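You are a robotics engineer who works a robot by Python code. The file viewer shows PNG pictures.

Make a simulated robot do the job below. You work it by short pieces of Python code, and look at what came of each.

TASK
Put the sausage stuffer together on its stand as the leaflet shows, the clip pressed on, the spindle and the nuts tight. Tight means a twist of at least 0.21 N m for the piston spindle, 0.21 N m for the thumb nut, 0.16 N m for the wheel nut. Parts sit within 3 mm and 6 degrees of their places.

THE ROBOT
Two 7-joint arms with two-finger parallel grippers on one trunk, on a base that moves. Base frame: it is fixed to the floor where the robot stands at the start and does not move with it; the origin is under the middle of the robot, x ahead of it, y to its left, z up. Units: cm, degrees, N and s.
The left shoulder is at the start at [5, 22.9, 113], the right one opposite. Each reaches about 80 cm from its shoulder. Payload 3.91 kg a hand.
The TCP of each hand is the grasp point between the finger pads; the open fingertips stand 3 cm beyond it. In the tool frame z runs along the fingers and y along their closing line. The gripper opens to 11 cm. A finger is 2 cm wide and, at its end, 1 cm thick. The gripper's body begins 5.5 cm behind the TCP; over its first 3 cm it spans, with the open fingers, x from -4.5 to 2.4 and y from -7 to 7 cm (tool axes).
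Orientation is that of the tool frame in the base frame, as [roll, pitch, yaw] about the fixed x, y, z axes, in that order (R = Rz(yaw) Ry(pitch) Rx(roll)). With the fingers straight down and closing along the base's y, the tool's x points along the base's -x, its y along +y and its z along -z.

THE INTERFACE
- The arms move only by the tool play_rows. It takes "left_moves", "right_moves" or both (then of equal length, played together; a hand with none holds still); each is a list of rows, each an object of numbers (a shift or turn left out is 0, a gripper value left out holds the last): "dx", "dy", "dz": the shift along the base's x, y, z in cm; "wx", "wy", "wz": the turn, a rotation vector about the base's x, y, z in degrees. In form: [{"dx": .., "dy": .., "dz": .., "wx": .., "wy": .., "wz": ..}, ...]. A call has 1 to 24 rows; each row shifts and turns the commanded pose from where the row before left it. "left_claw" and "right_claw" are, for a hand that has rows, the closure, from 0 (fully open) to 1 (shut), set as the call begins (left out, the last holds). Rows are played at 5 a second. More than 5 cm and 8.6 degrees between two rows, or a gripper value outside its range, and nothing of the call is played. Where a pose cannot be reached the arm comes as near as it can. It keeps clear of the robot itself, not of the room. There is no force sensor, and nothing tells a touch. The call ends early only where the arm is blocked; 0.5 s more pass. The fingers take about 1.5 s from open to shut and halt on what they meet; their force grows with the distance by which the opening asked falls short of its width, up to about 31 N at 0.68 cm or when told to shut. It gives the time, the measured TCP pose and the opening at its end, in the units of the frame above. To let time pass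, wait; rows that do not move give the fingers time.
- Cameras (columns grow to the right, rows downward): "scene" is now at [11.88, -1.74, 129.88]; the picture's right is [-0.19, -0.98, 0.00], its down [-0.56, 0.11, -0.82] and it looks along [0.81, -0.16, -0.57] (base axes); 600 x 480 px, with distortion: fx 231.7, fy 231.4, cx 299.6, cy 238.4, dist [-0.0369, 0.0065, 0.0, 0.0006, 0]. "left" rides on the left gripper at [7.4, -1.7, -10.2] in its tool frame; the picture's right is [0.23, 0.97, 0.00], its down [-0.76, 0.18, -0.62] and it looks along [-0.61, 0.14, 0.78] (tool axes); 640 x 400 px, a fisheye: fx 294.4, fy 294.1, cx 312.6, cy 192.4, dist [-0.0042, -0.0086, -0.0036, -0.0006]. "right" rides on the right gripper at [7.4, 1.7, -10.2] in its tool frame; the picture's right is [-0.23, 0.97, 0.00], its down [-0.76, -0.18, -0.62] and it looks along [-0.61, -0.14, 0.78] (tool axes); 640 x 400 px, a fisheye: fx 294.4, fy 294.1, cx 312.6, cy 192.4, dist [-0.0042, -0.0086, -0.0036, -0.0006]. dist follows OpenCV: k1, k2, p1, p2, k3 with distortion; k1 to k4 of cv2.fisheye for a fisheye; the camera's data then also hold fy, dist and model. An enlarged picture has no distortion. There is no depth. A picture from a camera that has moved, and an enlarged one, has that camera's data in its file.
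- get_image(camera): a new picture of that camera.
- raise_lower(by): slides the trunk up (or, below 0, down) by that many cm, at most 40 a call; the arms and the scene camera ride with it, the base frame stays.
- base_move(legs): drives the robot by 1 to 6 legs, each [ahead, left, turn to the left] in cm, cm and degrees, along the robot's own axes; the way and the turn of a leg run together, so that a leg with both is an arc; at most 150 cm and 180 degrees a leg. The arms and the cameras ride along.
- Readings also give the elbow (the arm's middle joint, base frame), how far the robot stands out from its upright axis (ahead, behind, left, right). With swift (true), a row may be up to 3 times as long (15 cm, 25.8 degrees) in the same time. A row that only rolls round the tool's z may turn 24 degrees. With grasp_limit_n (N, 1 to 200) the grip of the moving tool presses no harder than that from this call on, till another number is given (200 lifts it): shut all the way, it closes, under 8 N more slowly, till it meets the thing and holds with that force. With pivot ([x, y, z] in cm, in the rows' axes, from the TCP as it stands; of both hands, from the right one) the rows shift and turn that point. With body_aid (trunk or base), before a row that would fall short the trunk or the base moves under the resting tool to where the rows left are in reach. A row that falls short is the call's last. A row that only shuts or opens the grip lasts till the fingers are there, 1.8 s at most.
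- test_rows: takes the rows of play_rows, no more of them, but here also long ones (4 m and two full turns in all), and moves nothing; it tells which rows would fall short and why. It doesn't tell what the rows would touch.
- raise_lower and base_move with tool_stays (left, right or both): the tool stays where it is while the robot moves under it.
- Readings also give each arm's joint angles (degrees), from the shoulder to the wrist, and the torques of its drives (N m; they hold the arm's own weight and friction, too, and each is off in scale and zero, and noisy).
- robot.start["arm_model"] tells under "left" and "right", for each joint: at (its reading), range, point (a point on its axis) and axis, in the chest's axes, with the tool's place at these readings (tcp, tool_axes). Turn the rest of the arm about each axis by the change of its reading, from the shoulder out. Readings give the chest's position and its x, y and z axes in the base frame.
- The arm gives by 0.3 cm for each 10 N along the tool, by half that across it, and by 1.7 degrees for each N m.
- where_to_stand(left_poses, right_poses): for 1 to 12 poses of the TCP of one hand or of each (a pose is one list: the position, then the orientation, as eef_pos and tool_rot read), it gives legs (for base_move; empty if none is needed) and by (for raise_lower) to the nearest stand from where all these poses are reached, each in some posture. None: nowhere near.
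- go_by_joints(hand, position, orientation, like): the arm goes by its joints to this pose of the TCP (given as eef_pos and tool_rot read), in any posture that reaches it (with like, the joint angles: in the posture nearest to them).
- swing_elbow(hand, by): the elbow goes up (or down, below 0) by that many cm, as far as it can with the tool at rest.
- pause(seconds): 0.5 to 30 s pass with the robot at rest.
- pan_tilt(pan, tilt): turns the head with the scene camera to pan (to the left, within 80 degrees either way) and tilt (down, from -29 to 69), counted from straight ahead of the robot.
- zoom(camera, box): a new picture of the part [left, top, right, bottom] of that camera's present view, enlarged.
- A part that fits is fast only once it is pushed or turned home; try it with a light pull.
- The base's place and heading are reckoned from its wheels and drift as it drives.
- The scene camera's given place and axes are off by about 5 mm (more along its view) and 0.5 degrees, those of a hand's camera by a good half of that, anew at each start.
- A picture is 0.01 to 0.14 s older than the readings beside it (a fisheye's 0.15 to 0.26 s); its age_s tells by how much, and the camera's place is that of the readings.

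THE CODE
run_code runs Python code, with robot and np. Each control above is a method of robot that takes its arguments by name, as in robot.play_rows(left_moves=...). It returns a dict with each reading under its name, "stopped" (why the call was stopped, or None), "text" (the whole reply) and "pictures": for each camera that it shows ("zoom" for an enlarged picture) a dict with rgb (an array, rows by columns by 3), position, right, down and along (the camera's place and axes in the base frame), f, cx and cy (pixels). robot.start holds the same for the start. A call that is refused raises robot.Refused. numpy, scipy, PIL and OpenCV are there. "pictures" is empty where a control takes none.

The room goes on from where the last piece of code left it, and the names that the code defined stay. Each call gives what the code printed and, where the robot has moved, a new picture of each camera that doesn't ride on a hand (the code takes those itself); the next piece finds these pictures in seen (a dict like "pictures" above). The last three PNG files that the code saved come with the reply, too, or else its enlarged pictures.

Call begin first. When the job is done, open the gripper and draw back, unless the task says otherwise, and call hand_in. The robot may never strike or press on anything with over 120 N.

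Request:
begin()

```text
The code runs in /workdir/runs/start0.
t: 0.0
left_eef_pos: [48.55, 14.99, 113.01]
left_tool_rot: [-180.0, 0.0, -179.9]
left_width: 11.01
left_joint angles: [115.6, 31.6, -93.1, 83.7, -69.3, 102.4, -126.1]
left_joint torques: [12.27, -2.73, 4.31, -2.52, -0.02, 0.04, -0.04]
left_elbow: [29.82, 37.44, 124.9]
right_eef_pos: [35.85, -21.31, 115.0]
right_tool_rot: [179.9, 0.0, 180.0]
right_width: 10.99
right_joint angles: [108.7, 50.6, -71.0, 112.3, -64.2, 115.2, -110.5]
right_joint torques: [15.27, -1.68, 6.6, -0.56, -0.12, 0.19, -0.04]
right_elbow: [24.84, -45.73, 120.51]
trunk travel left (down, up): [-35.0, 15.3]
robot x, y, heading: [0.1, -0.07, 0.0]
stands out: [53.3, 29.5, 43.8, 52.4]
chest position: [0.09, 0.01, 113.02]
chest axes: [[1.0, 0.0, 0.0], [0.0, 1.0, 0.0], [0.0, 0.0, 1.0]]
head pan, tilt: [-11.0, 34.6]
at 0 s; pictures: scene
```

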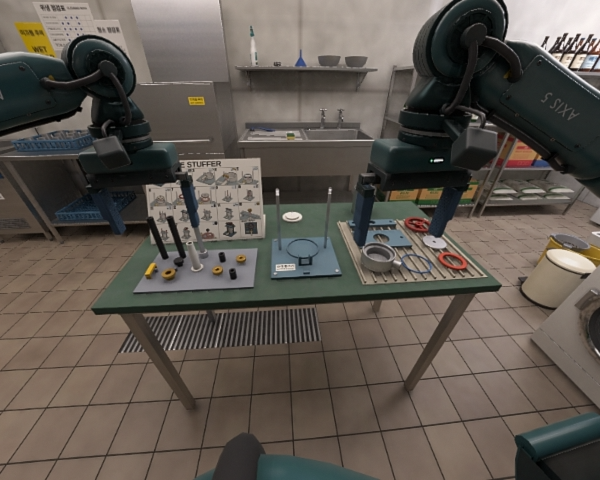

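```python
print(robot.start.keys())
print(robot.start['text'])
print(robot.start['arm_model'])
r=robot.zoom(camera='scene',box=[140,150,280,250])
r=robot.zoom(camera='scene',box=[120,200,270,310])
r=robot.zoom(camera='scene',box=[330,190,500,300])
print({k:v for k,v in r['pictures']['zoom'].items() if k!='rgb'}, r['pictures']['zoom']['rgb'].shape)
```

```text
dict_keys(['stopped', 'text', 't', 'left_eef_pos', 'left_tool_rot', 'left_width', 'left_joint angles', 'left_joint torques', 'left_elbow', 'right_eef_pos', 'right_tool_rot', 'right_width', 'right_joint angles', 'right_joint torques', 'right_elbow', 'trunk travel left (down, up)', 'robot x, y, heading', 'stands out', 'chest position', 'chest axes', 'head pan, tilt', 'pictures', 'arm_model'])
t: 0.0
left_eef_pos: [48.55, 14.99, 113.01]
left_tool_rot: [-180.0, 0.0, -179.9]
left_width: 11.01
left_joint angles: [115.6, 31.6, -93.1, 83.7, -69.3, 102.4, -126.1]
left_joint torques: [12.27, -2.73, 4.31, -2.52, -0.02, 0.04, -0.04]
left_elbow: [29.82, 37.44, 124.9]
right_eef_pos: [35.85, -21.31, 115.0]
right_tool_rot: [179.9, 0.0, 180.0]
right_width: 10.99
right_joint angles: [108.7, 50.6, -71.0, 112.3, -64.2, 115.2, -110.5]
right_joint torques: [15.27, -1.68, 6.6, -0.56, -0.12, 0.19, -0.04]
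right_elbow: [24.84, -45.73, 120.51]
trunk travel left (down, up): [-35.0, 15.3]
robot x, y, heading: [0.1, -0.07, 0.0]
stands out: [53.3, 29.5, 43.8, 52.4]
chest position: [0.09, 0.01, 113.02]
chest axes: [[1.0, 0.0, 0.0], [0.0, 1.0, 0.0], [0.0, 0.0, 1.0]]
head pan, tilt: [-11.0, 34.6]
{'left': {'at': [115.57, 31.61, -93.12, 83.75, -69.26, 102.43, -126.09], 'range': [[-66.0, 170.0], [-23.0, 147.0], [-147.0, 147.0], [2.0, 144.0], [-164.0, 164.0], [-115.0, 115.0], [-172.0, 172.0]], 'point': [[5.0, 16.46, 0.0], [5.0, 22.9, 0.0], [12.14, 27.77, 3.42], [29.81, 37.45, 11.75], [36.76, 31.11, 14.51], [48.51, 15.03, 18.91], [48.52, 15.03, 13.41]], 'axis': [[0.0, -1.0, 0.0], [-0.4315, 0.0, 0.9021], [-0.7682, -0.5242, -0.3675], [0.4052, 0.0463, -0.9131], [-0.5763, 0.7882, -0.2158], [0.8072, 0.5903, 0.0004], [-0.0006, 0.0002, 1.0]], 'slides': [False, False, False, False, False, False, False], 'tcp': [48.53, 15.03, -0.09], 'tool_axes': [[-1.0, -0.0014, -0.0006], [-0.0014, 1.0, -0.0002], [0.0006, -0.0002, -1.0]]}, 'right': {'at': [108.72, 50.65, -70.98, 112.26, -64.2, 115.16, -110.49], 'range': [[-66.0, 170.0], [-23.0, 147.0], [-147.0, 147.0], [2.0, 144.0], [-164.0, 164.0], [-115.0, 115.0], [-172.0, 172.0]], 'point': [[5.0, -16.46, 0.0], [5.0, -22.9, 0.0], [10.59, -30.09, 1.89], [24.79, -45.67, 7.39], [29.39, -38.51, 12.27], [35.85, -21.22, 20.95], [35.85, -21.22, 15.45]], 'axis': [[0.0, -1.0, 0.0], [0.3209, 0.0, -0.9471], [0.6006, -0.7732, 0.2035], [-0.542, -0.2066, 0.8146], [0.3166, 0.8477, 0.4256], [-0.9368, 0.3499, -0.0002], [0.0003, 0.0004, -1.0]], 'slides': [False, False, False, False, False, False, False], 'tcp': [35.85, -21.21, 1.95], 'tool_axes': [[-1.0, -0.0001, -0.0003], [-0.0001, 1.0, 0.0004], [0.0003, 0.0004, -1.0]]}}
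{'position': array([ 11.88,  -1.74, 129.88]), 'right': array([-0.1907, -0.9816,  0.    ]), 'down': array([-0.557 ,  0.1082, -0.8234]), 'along': array([ 0.8083, -0.157 , -0.5674]), 'f': 793.7, 'cx': -104.2, 'cy': 216.0, 'age_s': 0.037} (479, 600, 3)
at 0 s; pictures: 002_zoom.png, 003_zoom.png, 004_zoom.png
```

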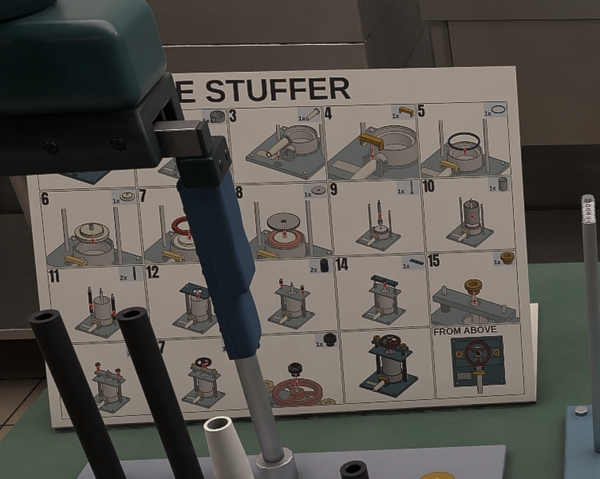

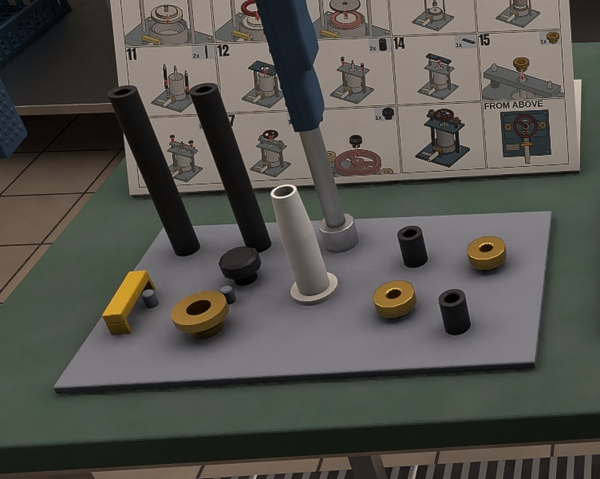

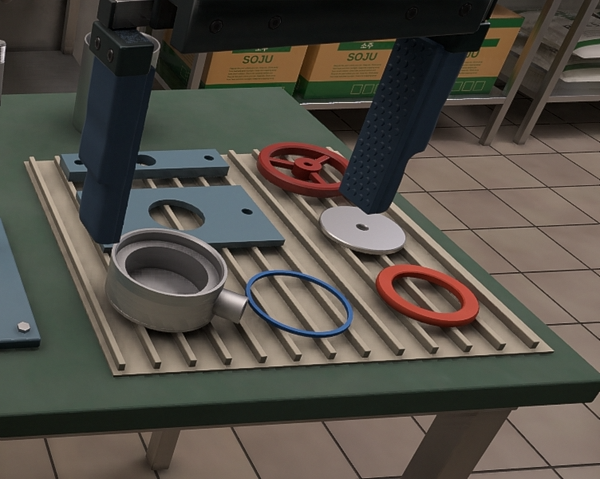

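```python
from PIL import Image
import cv2, os
def save(p,name):
    Image.fromarray(p['rgb']).save(name)
a=robot.get_image(camera='left'); print(a['text']); p=a['pictures']['left']; print({k:v for k,v in p.items() if k!='rgb'}); save(p,'l.png')
a=robot.get_image(camera='right'); p=a['pictures']['right']; print({k:v for k,v in p.items() if k!='rgb'}); save(p,'r.png')
print({k:v for k,v in robot.start['pictures']['scene'].items() if k!='rgb'})
```

```text
taken
{'position': array([ 41.4 ,  13.31, 123.11]), 'right': array([-2.291e-01,  9.734e-01,  2.000e-04]), 'down': array([0.7616, 0.1791, 0.6228]), 'along': array([ 0.6063,  0.1428, -0.7823]), 'f': 294.4, 'cx': 312.6, 'cy': 192.4, 'fy': 294.1, 'dist': array([-0.0042, -0.0086, -0.0036, -0.0006]), 'model': 'fisheye', 'age_s': 0.244}
{'position': array([ 28.57, -19.44, 125.28]), 'right': array([2.276e-01, 9.738e-01, 9.000e-04]), 'down': array([ 0.7613, -0.1785,  0.6234]), 'along': array([ 0.6072, -0.1413, -0.7819]), 'f': 294.4, 'cx': 312.6, 'cy': 192.4, 'fy': 294.1, 'dist': array([-0.0042, -0.0086, -0.0036, -0.0006]), 'model': 'fisheye', 'age_s': 0.241}
{'position': array([ 11.88,  -1.74, 129.88]), 'right': array([-0.1907, -0.9816,  0.    ]), 'down': array([-0.557 ,  0.1082, -0.8234]), 'along': array([ 0.8083, -0.157 , -0.5674]), 'f': 231.7, 'cx': 299.6, 'cy': 238.4, 'fy': 231.4, 'dist': array([-0.0369,  0.0065,  0.    ,  0.0006,  0.    ]), 'model': 'radial', 'age_s': 0.037}
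at 0 s; pictures: l.png, r.png
```

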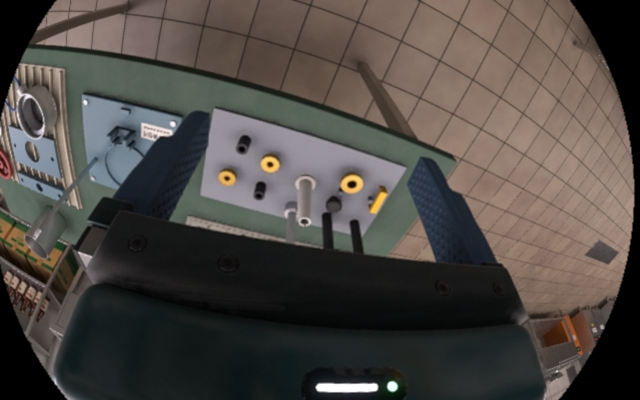

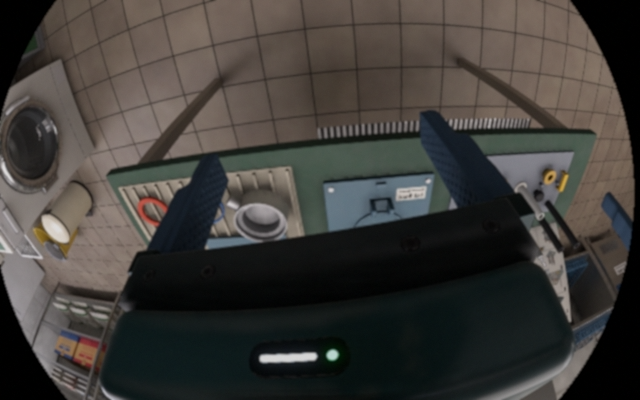

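```python
src = r'''
import numpy as np, cv2
from PIL import Image, ImageDraw
from scipy.spatial.transform import Rotation as Rot
from scipy.optimize import least_squares
np.set_printoptions(precision=2, suppress=True, linewidth=150)
def save(p,name):
    Image.fromarray(p['rgb'] if isinstance(p,dict) else p).save(name)
def Rc(p): return np.array([p['right'],p['down'],p['along']],float)
def ray(p,u,v):
    fx=p['f']; fy=p.get('fy',fx); K=np.array([[fx,0,p['cx']],[0,fy,p['cy']],[0,0,1.]])
    pt=np.array([[[u,v]]],float); m=p.get('model')
    if m=='fisheye':
        x=(u-p['cx'])/fx; y=(v-p['cy'])/fy; td=np.hypot(x,y); k=p['dist']; th=td
        for i in range(20):
            th=td/(1+k[0]*th**2+k[1]*th**4+k[2]*th**6+k[3]*th**8)
        s=np.sin(th)/max(td,1e-9); d=np.array([x*s,y*s,np.cos(th)])
    elif m=='radial':
        q=cv2.undistortPoints(pt,K,np.array(p['dist'],float))[0,0]; d=np.array([q[0],q[1],1])
    else: d=np.array([(u-p['cx'])/fx,(v-p['cy'])/fy,1])
    d=Rc(p).T@d
    return d/np.linalg.norm(d)
def proj(p,P):
    P=np.atleast_2d(np.array(P,float)); c=(P-p['position'])@Rc(p).T
    fx=p['f']; fy=p.get('fy',fx); m=p.get('model')
    if m=='fisheye':
        r=np.hypot(c[:,0],c[:,1]); th=np.arctan2(r,c[:,2]); k=p['dist']
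        td=th*(1+k[0]*th**2+k[1]*th**4+k[2]*th**6+k[3]*th**8); s=td/np.maximum(r,1e-9)
        x=c[:,0]*s; y=c[:,1]*s
    else:
        x=c[:,0]/c[:,2]; y=c[:,1]/c[:,2]
        if m=='radial':
            k1,k2,p1,p2,k3=p['dist']; r2=x*x+y*y; g=1+k1*r2+k2*r2*r2+k3*r2**3
            x,y=x*g+2*p1*x*y+p2*(r2+2*x*x), y*g+p1*(r2+2*y*y)+2*p2*x*y
    o=np.stack([x*fx+p['cx'],y*fy+p['cy']],1)
    return o[0] if len(o)==1 else o
def onz(p,u,v,z):
    d=ray(p,u,v); o=np.array(p['position']); return o+d*(z-o[2])/d[2]
def tri(*obs):
    A=np.zeros((3,3)); b=np.zeros(3); L=[]
    for p,u,v in obs:
        d=ray(p,u,v); M=np.eye(3)-np.outer(d,d); A+=M; b+=M@p['position']; L.append((M,p['position']))
    X=np.linalg.solve(A,b)
    return X,[round(float(np.linalg.norm(M@(X-o))),2) for M,o in L]
def RPY(r): return Rot.from_euler('xyz',r,degrees=True).as_matrix()
def toRPY(R): return Rot.from_matrix(R).as_euler('xyz',degrees=True)
def RV(v): return Rot.from_rotvec(np.array(v,float),degrees=True).as_matrix()
def Rz(a): return RV([0,0,a])
def Ry(a): return RV([0,a,0])
def Rx(a): return RV([a,0,0])
RD=np.diag([-1.,1,-1])
'''
open('geo.py','w').write(src); exec(src)
S0=robot.start['pictures']['scene']
L0=robot.get_image(camera='left')['pictures']['left']; R0=robot.get_image(camera='right')['pictures']['right']
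# grey mat corners; stand corners
print(tri((S0,133,293),(L0,407,167)))
print(tri((S0,254,287),(L0,215,107),))
print(tri((S0,92,308),(L0,457,160),(R0,596,131)))
print(tri((S0,501,285),(R0,107,171)))
print(tri((S0,337,270),(L0,86,103),(R0,331,190)))
print(tri((S0,276,273),(L0,172,124),(R0,428,182)))
```

```text
(array([65.31, 36.83, 79.65]), [0.13, 0.13])
(array([61.12,  2.1 , 80.03]), [0.24, 0.24])
(array([61.32, 46.05, 79.53]), [0.19, 0.03, 0.18])
(array([ 47.67, -71.19,  79.39]), [0.25, 0.25])
(array([ 62.71, -23.76,  81.25]), [0.59, 0.38, 0.23])
(array([64.74, -4.88, 81.47]), [0.54, 0.28, 0.35])
at 0 s; pictures: none, as the robot has not moved
```

```python
src2 = r'''
ST={}
def upd(r):
    for k,v in r.items():
        if k not in('pictures','text'): ST[k]=v
    return r
def pos(h): return np.array(ST[h+'_eef_pos'],float)
def rot(h): return RPY(ST[h+'_tool_rot'])
def wid(h): return ST[h+'_width']
CMD={}
def sync(h): CMD[h]=(pos(h),rot(h))
def mkrows(p0,R0,p1,R1,step,astep,n=None):
    d=np.array(p1,float)-p0; w=Rot.from_matrix(R1@R0.T).as_rotvec(degrees=True)
    if n is None: n=max(1,int(np.ceil(max(np.linalg.norm(d)/step,np.linalg.norm(w)/astep)-1e-9)))
    return [dict(dx=d[0]/n,dy=d[1]/n,dz=d[2]/n,wx=w[0]/n,wy=w[1]/n,wz=w[2]/n) for i in range(n)]
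def fl(rows): return [{k:float(v) for k,v in r.items()} for r in rows]
def show(h):
    print(h,'pos',pos(h),'rpy',np.array(ST[h+'_tool_rot']),'w',wid(h),'err',pos(h)-CMD[h][0],'q',np.array(ST[h+'_joint angles']).round(0))
def play(h,rows,**kw):
    r=None
    for i in range(0,len(rows),24):
        r=upd(robot.play_rows(**{h+'_moves':fl(rows[i:i+24])},**kw))
        if r['stopped']:
            print('STOPPED:',r['stopped']); break
    return r
def mv(h,p=None,R=None,d=None,step=4.0,astep=8.0,claw=None,lim=None,quiet=False,**kw):
    p0,R0=CMD[h]
    p1=np.array(p,float) if p is not None else p0.copy()
    if d is not None: p1=p1+np.array(d,float)
    R1=R0 if R is None else R
    rows=mkrows(p0,R0,p1,R1,step,astep)
    if claw is not None: kw[h+'_claw']=claw
    if lim is not None: kw['grasp_limit_n']=lim
    r=play(h,rows,**kw)
    CMD[h]=(p1,R1)
    if r['stopped']:
        print(r['text']); sync(h)
    if not quiet: show(h)
    return r
def grip(h,width=None,claw=None,lim=None,n=1):
    if claw is None: claw=float(np.clip(1-width/11.0,0,1))
    kw={h+'_claw':float(claw)}
    if lim is not None: kw['grasp_limit_n']=lim
    r=play(h,[dict(dx=0)]*n,**kw); print(h,'width',wid(h)); return r
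def img(c): return robot.get_image(camera=c)['pictures'][c]
def zoom(c,box): return robot.zoom(camera=c,box=[float(b) for b in box])['pictures']['zoom']
'''
open('mot.py','w').write(src2); exec(src2)
upd(robot.start); sync('left'); sync('right')
mv('left',[36,42,116]); mv('right',[32,-44,116])
print(ST['stands out'])
```

```text
left pos [ 36.14  42.02 115.84] rpy [-179.7    0.   180. ] w 11.01 err [ 0.14  0.02 -0.16] q [ 149.   74. -118.   99.  -70.  115. -154.]
right pos [ 32.47 -41.49 115.84] rpy [179.8   0.  180. ] w 10.99 err [ 0.47  2.51 -0.16] q [ 167.   77. -135.  107.  -66.  116. -151.]
[40.7, 29.5, 58.5, 59.2]
at 4 s; pictures: scene
```

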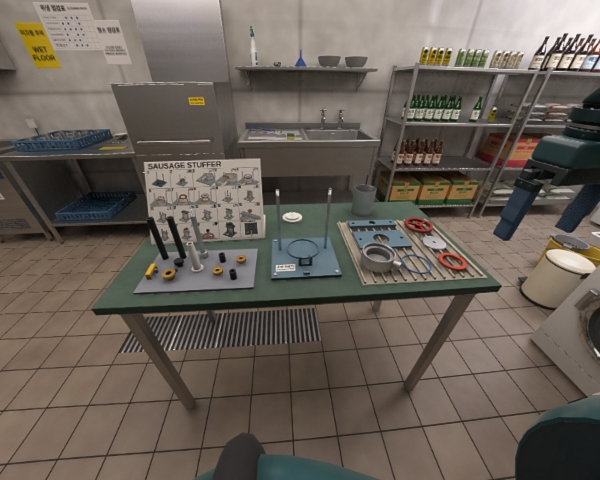

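```python
S1=seen['scene']
z=zoom('scene',[140,150,270,250]); z=zoom('scene',[250,175,390,290]); z=zoom('scene',[330,175,500,295])
for n,(u,v) in dict(rodL=(277,238),rodR=(325,236),piston=(292,217),cyl=(363,212),leafBL=(151,243),leafBR=(264,238),wheel=(418,226),seal=(452,262),head=(379,265),tbl_backR=(415,201)).items(): print(n,onz(S1,u,v,80))
r=upd(robot.pause(seconds=0.5)); print(r['text'])
```

```text
rodL [85.11 -7.16 80.  ]
rodR [ 82.94 -25.54  80.  ]
piston [100.15 -15.47  80.  ]
cyl [ 98.62 -48.15  80.  ]
leafBL [90.85 39.82 80.  ]
leafBR [86.06 -2.28 80.  ]
wheel [ 82.76 -65.77  80.  ]
seal [ 59.72 -63.17  80.  ]
head [ 63.16 -38.18  80.  ]
tbl_backR [104.77 -78.95  80.  ]
t: 4.3
left_eef_pos: [36.15, 41.99, 115.85]
left_tool_rot: [-180.0, 0.0, -179.8]
left_width: 11.01
left_joint angles: [148.4, 73.9, -118.3, 99.5, -69.9, 115.2, -153.8]
left_joint torques: [6.11, -11.13, 3.94, -2.18, -0.05, 0.04, -0.04]
left_elbow: [11.27, 51.96, 121.33]
right_eef_pos: [32.45, -41.5, 115.85]
right_tool_rot: [179.9, 0.0, 180.0]
right_width: 10.99
right_joint angles: [167.4, 76.8, -134.7, 106.8, -66.2, 115.7, -151.0]
right_joint torques: [9.38, -12.15, 7.05, -0.33, -0.14, 0.21, -0.02]
right_elbow: [8.22, -53.27, 121.23]
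trunk travel left (down, up): [-35.0, 15.3]
robot x, y, heading: [0.1, -0.07, 0.0]
stands out: [40.7, 29.5, 58.5, 59.3]
chest position: [-0.09, 0.04, 113.19]
chest axes: [[1.0, 0.0, 0.0], [0.0, 1.0, 0.0], [0.0, 0.0, 1.0]]
head pan, tilt: [-11.0, 34.6]
at 4 s; pictures: scene, 012_zoom.png, 013_zoom.png, 014_zoom.png
```

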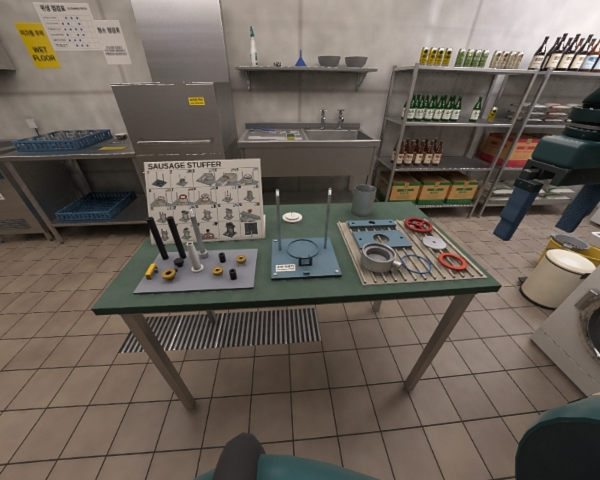

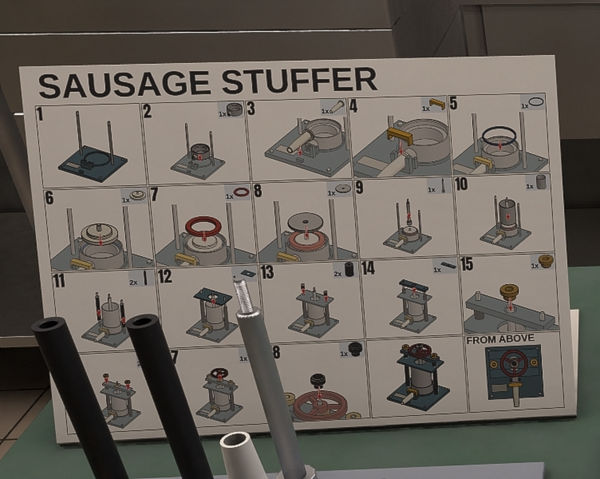

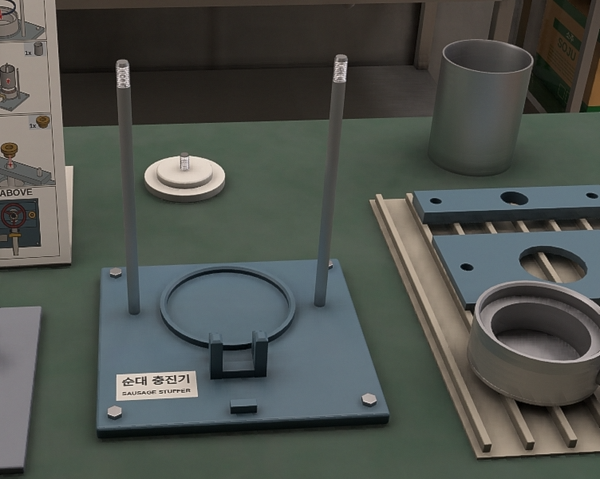

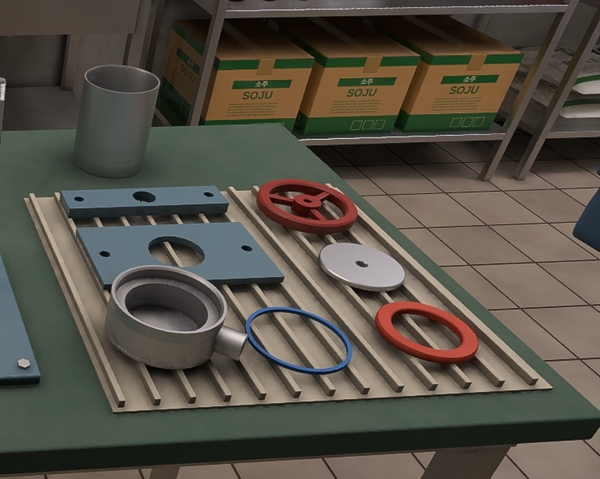

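```python
sync('right')
r=upd(robot.pan_tilt(pan=0,tilt=69))
print(r['text'])
```

```text
t: 5.7
left_eef_pos: [36.16, 41.99, 115.85]
left_tool_rot: [-180.0, 0.0, -179.8]
left_width: 11.01
left_joint angles: [148.4, 73.9, -118.3, 99.5, -69.9, 115.2, -153.8]
left_joint torques: [6.04, -10.53, 3.89, -2.28, -0.04, 0.04, -0.03]
left_elbow: [10.88, 52.03, 121.49]
right_eef_pos: [32.45, -41.49, 115.85]
right_tool_rot: [179.9, 0.0, 180.0]
right_width: 10.99
right_joint angles: [167.3, 76.8, -134.7, 106.8, -66.2, 115.7, -151.0]
right_joint torques: [9.48, -13.18, 7.09, -0.23, -0.13, 0.16, 0.01]
right_elbow: [8.22, -53.27, 121.23]
trunk travel left (down, up): [-35.0, 15.3]
robot x, y, heading: [0.1, -0.07, 0.0]
stands out: [40.7, 29.5, 58.5, 59.3]
chest position: [-0.09, 0.04, 113.19]
chest axes: [[1.0, 0.0, 0.0], [0.0, 1.0, 0.0], [0.0, 0.0, 1.0]]
head pan, tilt: [0.0, 68.8]
at 6 s; pictures: scene
```

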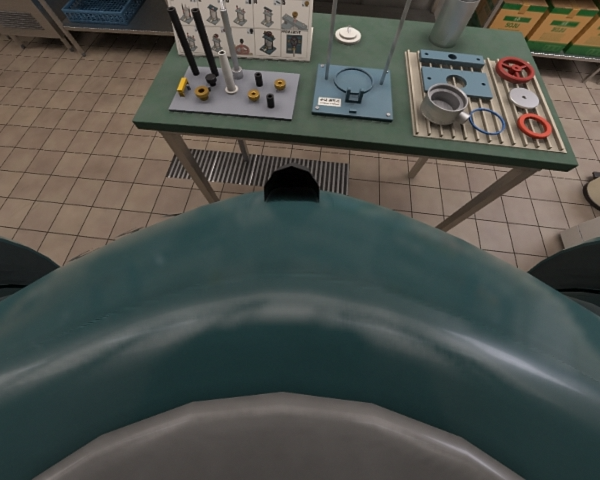

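```python
r=upd(robot.pan_tilt(pan=0,tilt=40))
def test(h,p,R,step=10,astep=20):
    p0,R0=CMD[h]
    rows=mkrows(p0,R0,np.array(p,float),R,step,astep)
    t=robot.test_rows(**{h+'_moves':fl(rows[:24])}); print(t['text']); return t
t=test('left',[30,42,105],Rz(-90)@RD)
print(t.keys())
t=test('left',[30,42,105],Rz(90)@RD)
```

```text
left hand would fall short: row 2, 3, 4, 5 (row 2: joint 6, 7 at its end (1 is at the shoulder); short by 2.1 cm and 15.0 degrees; another posture of the arm reaches the last pose; with body_aid the robot looks for a place from which the rows are in reach)
dict_keys(['stopped', 'text', 'left hand would fall short', 'pictures'])
every row is in reach
at 7 s; pictures: scene
```

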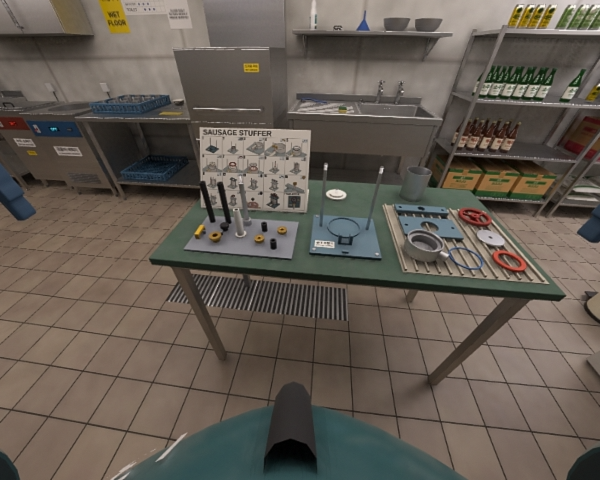

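```python
def mv(h,p=None,R=None,d=None,step=4.0,astep=8.0,claw=None,lim=None,quiet=False,**kw):
    p0,R0=CMD[h]
    p1=np.array(p,float) if p is not None else p0.copy()
    if d is not None: p1=p1+np.array(d,float)
    R1=R0 if R is None else R
    rows=mkrows(p0,R0,p1,R1,step,astep)
    if claw is not None: kw[h+'_claw']=claw
    if lim is not None: kw['grasp_limit_n']=lim
    r=play(h,rows,**kw)
    CMD[h]=(p1,R1)
    global LAST; LAST=r
    e=np.linalg.norm(pos(h)-p1); ea=np.degrees(Rot.from_matrix(rot(h)@R1.T).magnitude())
    if r['stopped'] or e>0.8 or ea>3:
        print('!!',[l for l in r['text'].split('\n') if not l.startswith(('left_','right_','chest','head','trunk t','robot x','stands'))])
    if not quiet: show(h)
    return r
mv('left',[38,35,105],Rz(120)@RD)
t=test('left',[32,32,100],Rz(230)@Ry(-20)@RD)
if not t.get('left hand would fall short'):
    mv('left',[32,32,100],Rz(230)@Ry(-20)@RD)
L1=img('left'); save(L1,'l.png')
```

```text
left pos [ 38.01  35.16 104.9 ] rpy [-179.9    0.3  -59.8] w 11.01 err [ 0.01  0.16 -0.1 ] q [ 140.   72. -127.  114.  -73.   95.  -22.]
every row is in reach
left pos [31.76 32.12 99.82] rpy [-179.9   20.2   50.3] w 11.01 err [-0.24  0.12 -0.18] q [ 131.   81. -125.  119.  -62.   93.   87.]
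at 13 s; pictures: scene, l.png
```

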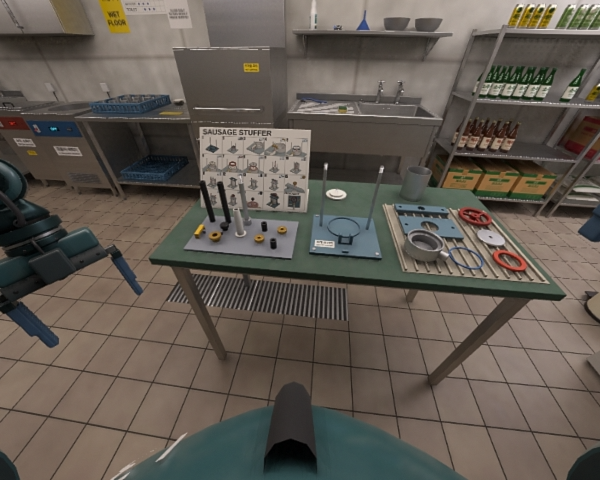

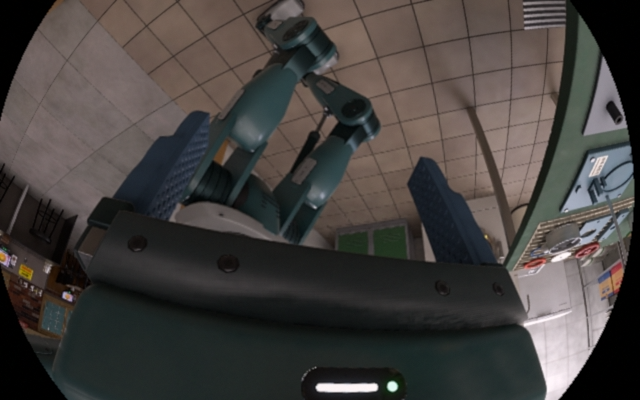

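```python
mv('left',[38,35,105],Rz(120)@RD,quiet=True)
mv('left',[38,35,112],Rz(20)@RD)
mv('right',[38,-35,112],Rz(-20)@RD)
r=upd(robot.raise_lower(by=5)); print(r['text'])
r=upd(robot.base_move(legs=[[0,-7,-6.5],[22,0,0]])); print(r['text']); sync('left'); sync('right')
```

```text
left pos [ 37.84  35.06 112.02] rpy [-180.     0.2 -160. ] w 11.01 err [-0.16  0.06  0.02] q [ 130.   70. -104.  108.  -70.  108. -121.]
right pos [ 38.11 -34.93 112.01] rpy [179.9   0.1 159.9] w 10.99 err [0.11 0.07 0.01] q [ 147.   67. -125.  107.  -65.  102. -124.]
t: 22.4
left_eef_pos: [37.93, 35.04, 117.02]
left_tool_rot: [179.9, 0.0, -160.1]
left_width: 11.01
left_joint angles: [131.8, 69.6, -105.5, 107.1, -69.1, 108.3, -121.2]
left_joint torques: [7.56, -8.23, 4.28, -2.73, 0.03, 0.12, -0.05]
left_elbow: [14.68, 51.57, 125.81]
right_eef_pos: [38.18, -35.01, 117.06]
right_tool_rot: [-180.0, 0.0, 159.9]
right_width: 10.99
right_joint angles: [146.2, 66.8, -123.7, 106.7, -65.3, 102.6, -123.5]
right_joint torques: [13.05, -9.8, 7.61, -0.78, -0.04, 0.24, -0.03]
right_elbow: [13.52, -50.68, 128.35]
trunk travel left (down, up): [-40.0, 10.3]
robot x, y, heading: [0.1, -0.07, 0.0]
stands out: [42.9, 29.5, 57.8, 57.7]
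chest position: [-0.02, -0.09, 117.89]
chest axes: [[1.0, 0.0, -0.0001], [0.0, 1.0, 0.0], [0.0001, 0.0, 1.0]]
head pan, tilt: [0.0, 40.0]
t: 25.2
left_eef_pos: [63.03, 21.56, 117.05]
left_tool_rot: [-179.9, 0.2, -166.1]
left_width: 11.01
left_joint angles: [131.8, 69.6, -105.5, 107.1, -69.2, 108.3, -121.2]
left_joint torques: [7.36, -7.38, 4.07, -2.35, -0.02, 0.02, -0.03]
left_elbow: [41.35, 40.14, 125.92]
right_eef_pos: [55.9, -48.11, 117.01]
right_tool_rot: [-180.0, -0.1, 153.9]
right_width: 10.99
right_joint angles: [146.2, 66.8, -123.7, 106.7, -65.3, 102.7, -123.5]
right_joint torques: [12.86, -8.85, 7.25, -0.57, -0.15, 0.16, -0.08]
right_elbow: [29.99, -61.19, 128.67]
trunk travel left (down, up): [-39.8, 10.5]
robot x, y, heading: [21.54, -9.01, -6.1]
stands out: [42.9, 29.5, 57.8, 57.7]
chest position: [21.66, -9.36, 117.97]
chest axes: [[0.9946, -0.1039, -0.0003], [0.1039, 0.9946, 0.0], [0.0003, 0.0, 1.0]]
head pan, tilt: [0.0, 40.0]
at 25 s; pictures: scene
```

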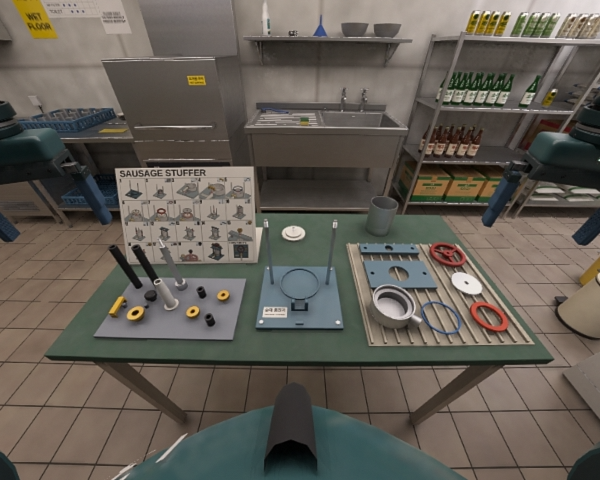

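```python
S2=seen['scene']
print(tri((S1,144,162),(S2,115,168)),tri((S1,260,158),(S2,253,166)),tri((S1,191,208),(S2,161,239)),tri((S1,277,189),(S2,265,220)),tri((S1,330,188),(S2,335,221)))
YAW=-6.3
mv('left',[76,20,113],Rz(YAW-8)@Ry(-35)@RD)
L1=img('left'); save(L1,'l.png')
```

```text
(array([103.75,  37.43, 106.51]), [0.11, 0.11]) (array([100.29,  -3.82, 106.31]), [0.17, 0.17]) (array([78.42, 18.24, 98.59]), [0.14, 0.14]) (array([ 76.4 ,  -7.35, 103.46]), [0.14, 0.14]) (array([ 74.91, -23.12, 103.12]), [0.16, 0.16])
left pos [ 76.12  19.88 113.02] rpy [179.7  34.6 165.7] w 11.01 err [ 0.12 -0.12  0.02] q [ 122.   72. -107.  108.  -93.   69. -151.]
at 27 s; pictures: scene, l.png
```

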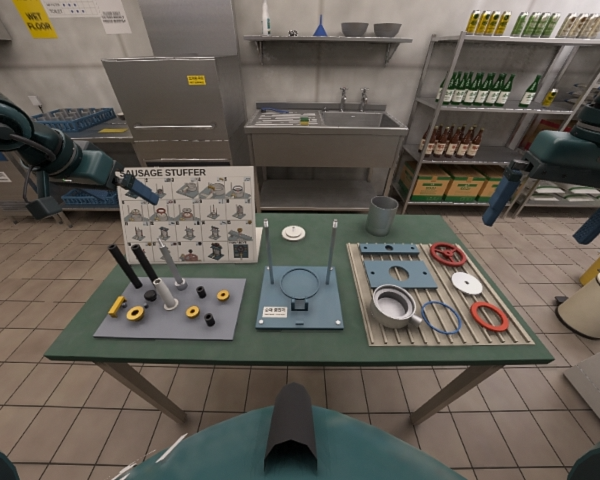

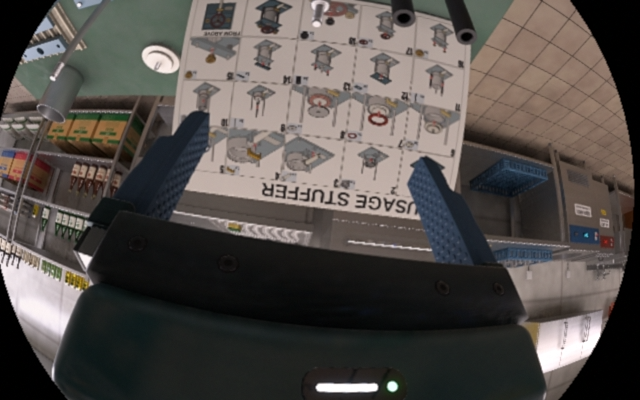

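```python
mv('left',[82,19,111],Rz(YAW-8)@Ry(-25)@RD)
L1=img('left'); save(L1,'l.png')
def zs(c,box,name,flip=True):
    z=zoom(c,box); a=z['rgb']
    save(a[::-1,::-1] if flip else a,name); return z
print(zoom('left',[200,100,320,200])['rgb'].shape)
```

```text
left pos [ 81.88  18.83 111.01] rpy [-180.    24.7  165.7] w 11.01 err [-0.12 -0.17  0.01] q [ 115.   57. -107.   87.  -86.   72. -159.]
(640, 640, 3)
at 28 s; pictures: scene, l.png
```

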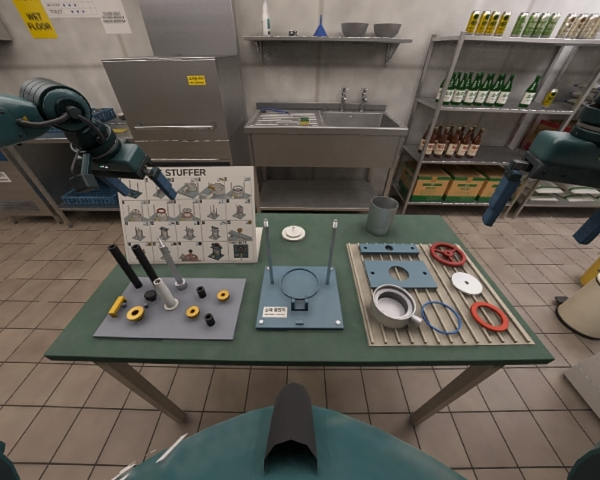

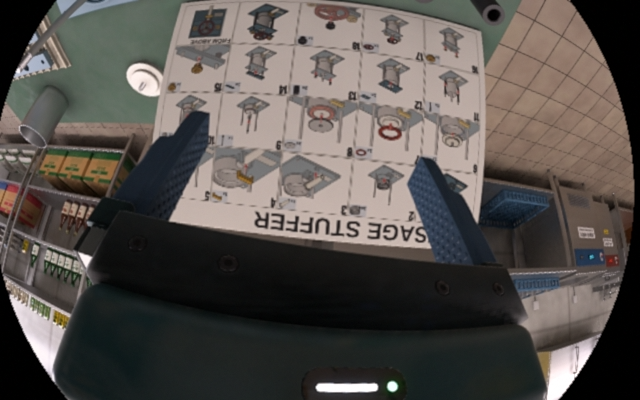

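```python
def Z(c,box,flip=True):
    a=zoom(c,box)['rgb']; return a[::-1,::-1] if flip else a
def row(*a,name='a.png'):
    h=max(x.shape[0] for x in a); save(np.hstack([np.pad(x,((0,h-x.shape[0]),(0,4),(0,0))) for x in a]),name)
row(Z('left',[340,140,420,220]),Z('left',[275,135,355,215]),name='a.png')
row(Z('left',[205,135,285,215]),Z('left',[410,95,490,175]),name='b.png')
row(Z('left',[350,90,430,170]),Z('left',[280,85,360,165]),name='c.png')
```

```text
at 28 s; pictures: a.png, b.png, c.png
```

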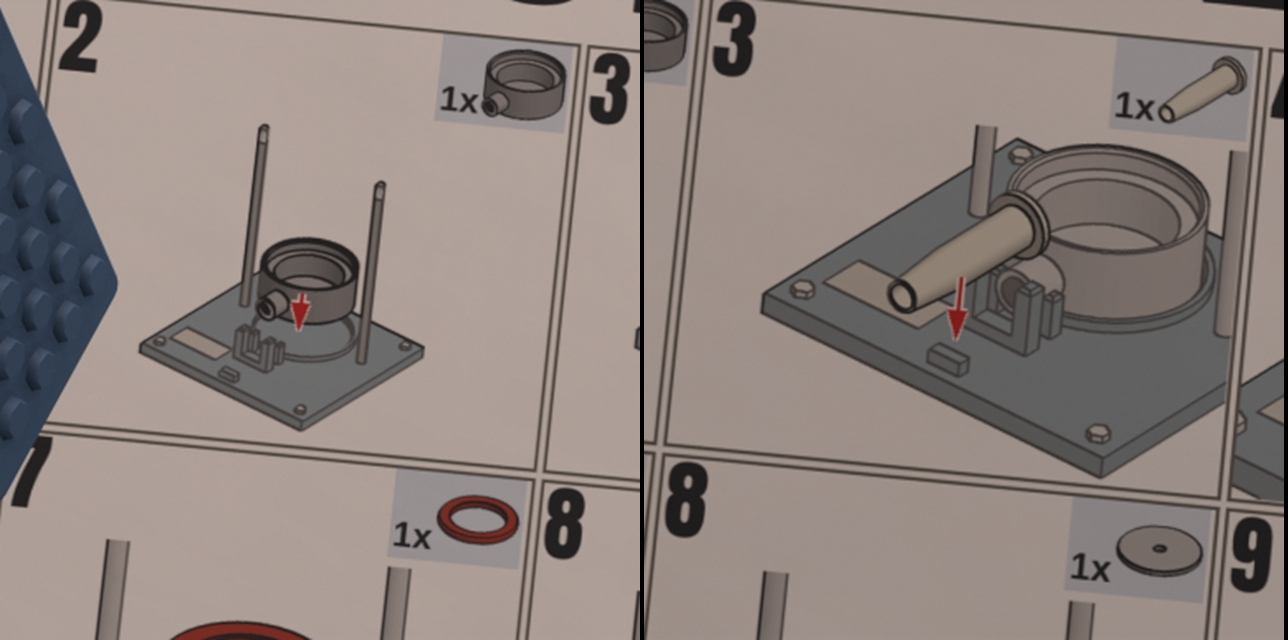

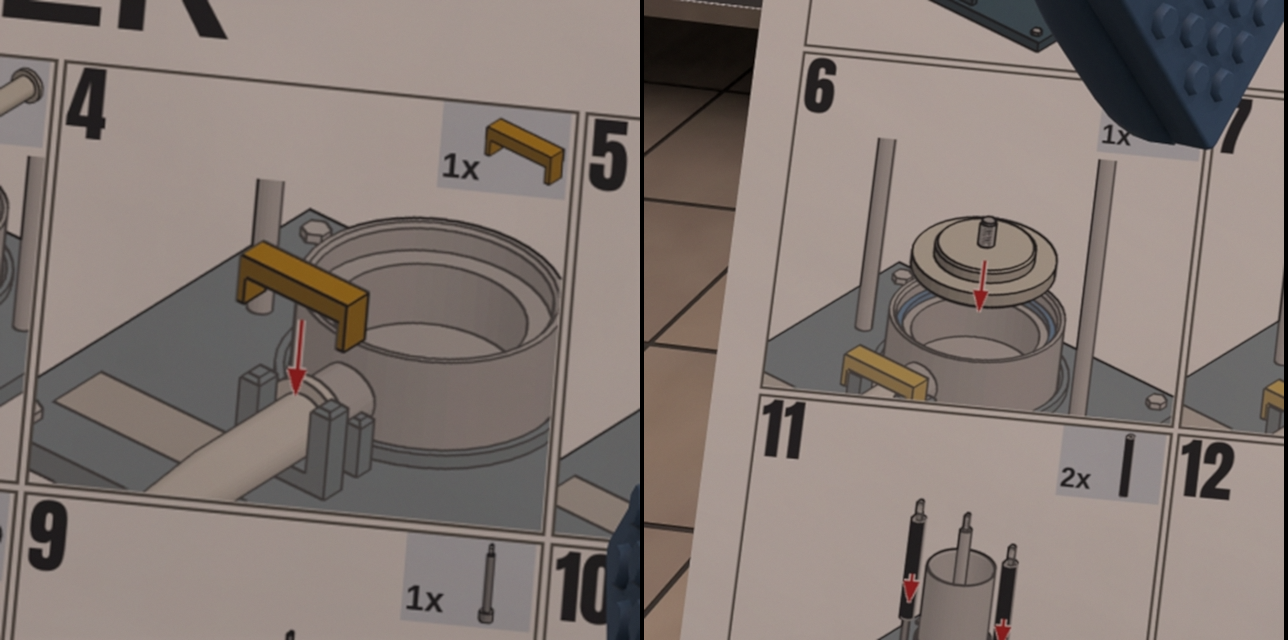

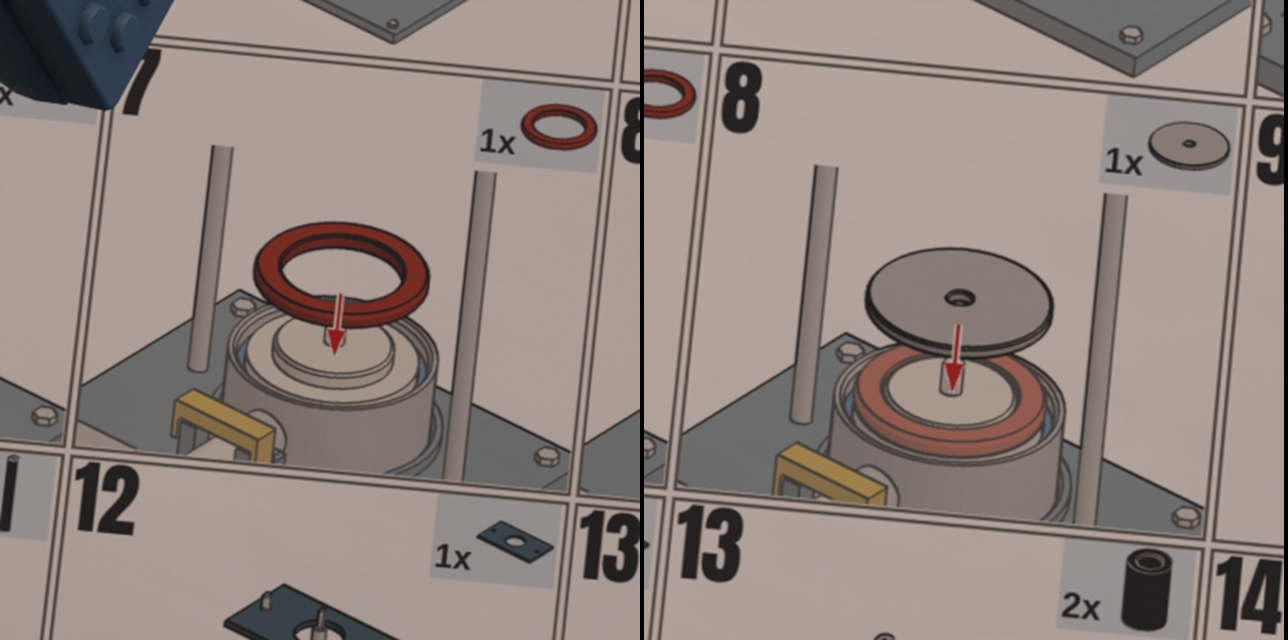

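```python
row(Z('left',[215,82,295,162]),Z('left',[415,55,490,130]),name='a.png')
row(Z('left',[355,42,430,117]),Z('left',[288,38,363,113]),name='b.png')
row(Z('left',[222,32,297,107]),Z('left',[160,28,235,103]),name='c.png')
```

```text
at 28 s; pictures: a.png, b.png, c.png
```

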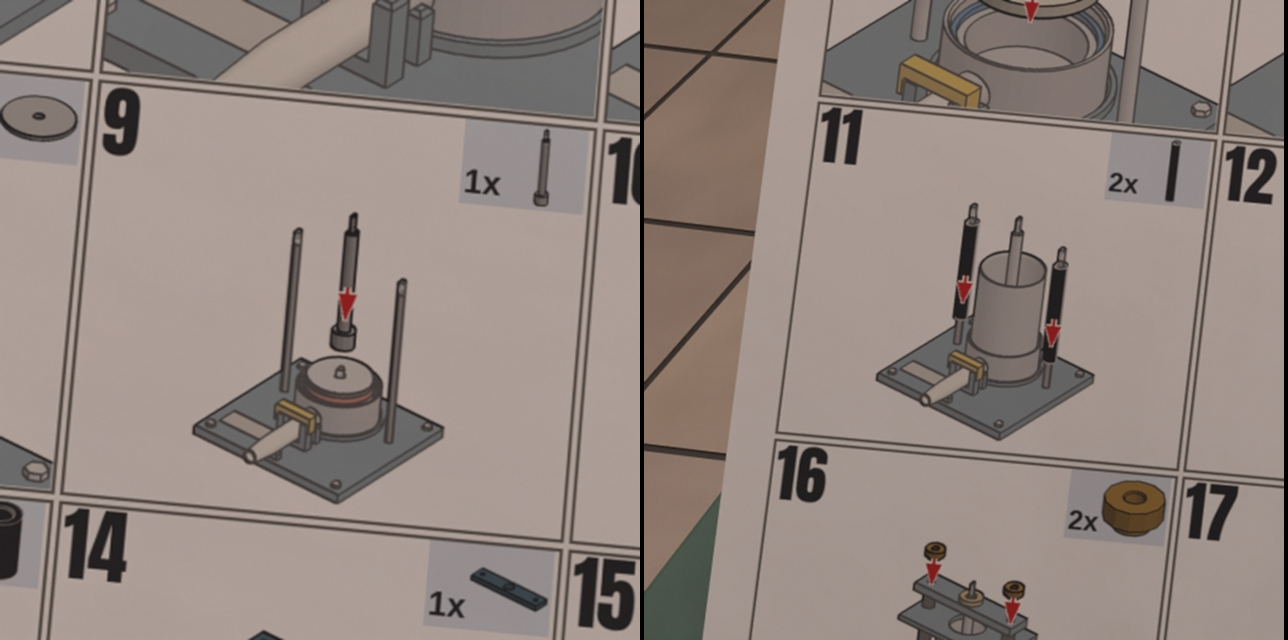

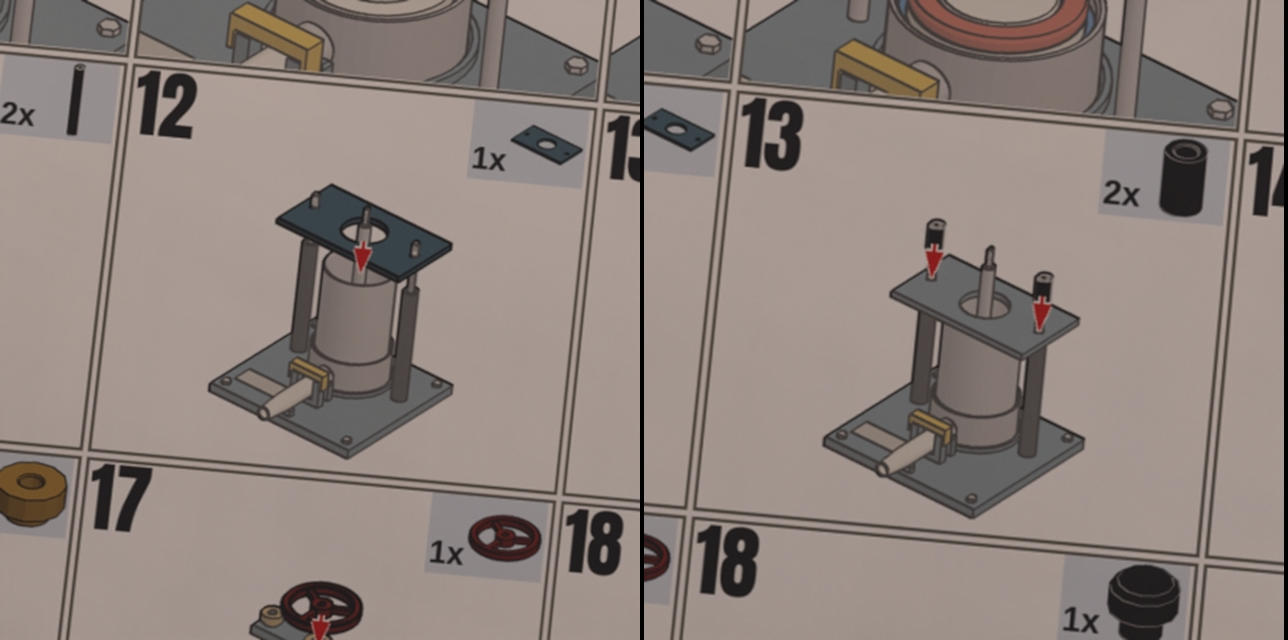

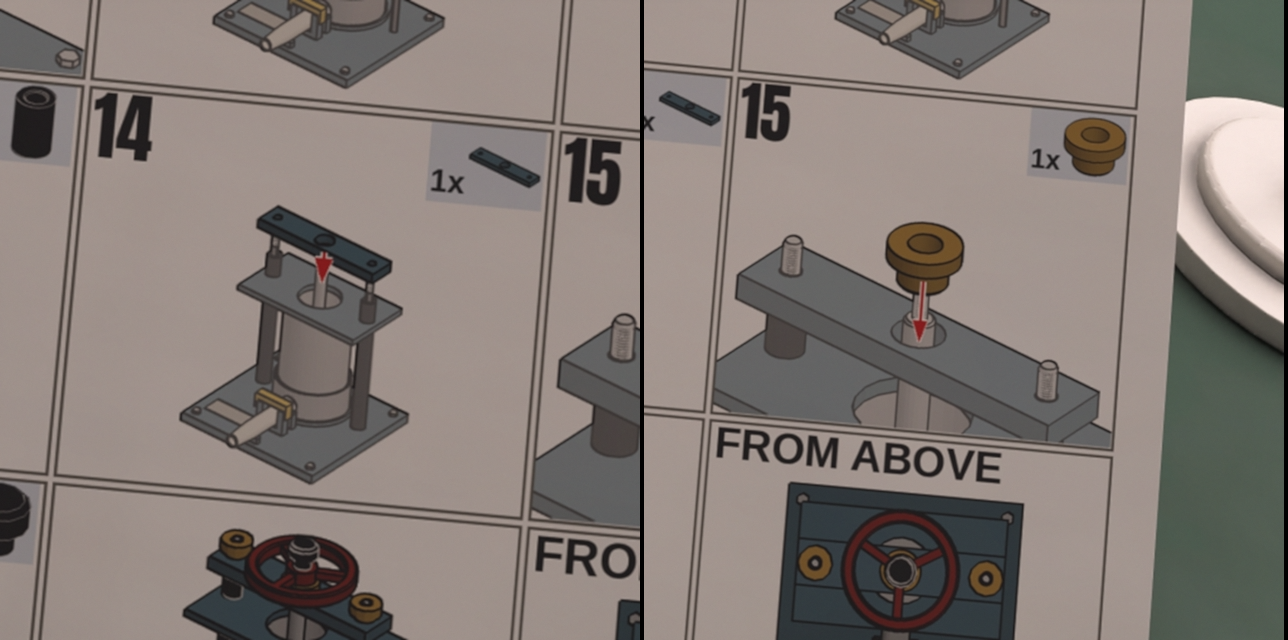

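```python
row(Z('left',[418,10,488,80]),Z('left',[358,0,428,70]),name='a.png')
row(Z('left',[296,0,366,70]),Z('left',[230,0,300,70]),name='b.png')
row(Z('left',[175,0,240,65]),Z('scene',[225,170,260,225],False),name='c.png')
```

```text
at 28 s; pictures: a.png, b.png, c.png
```

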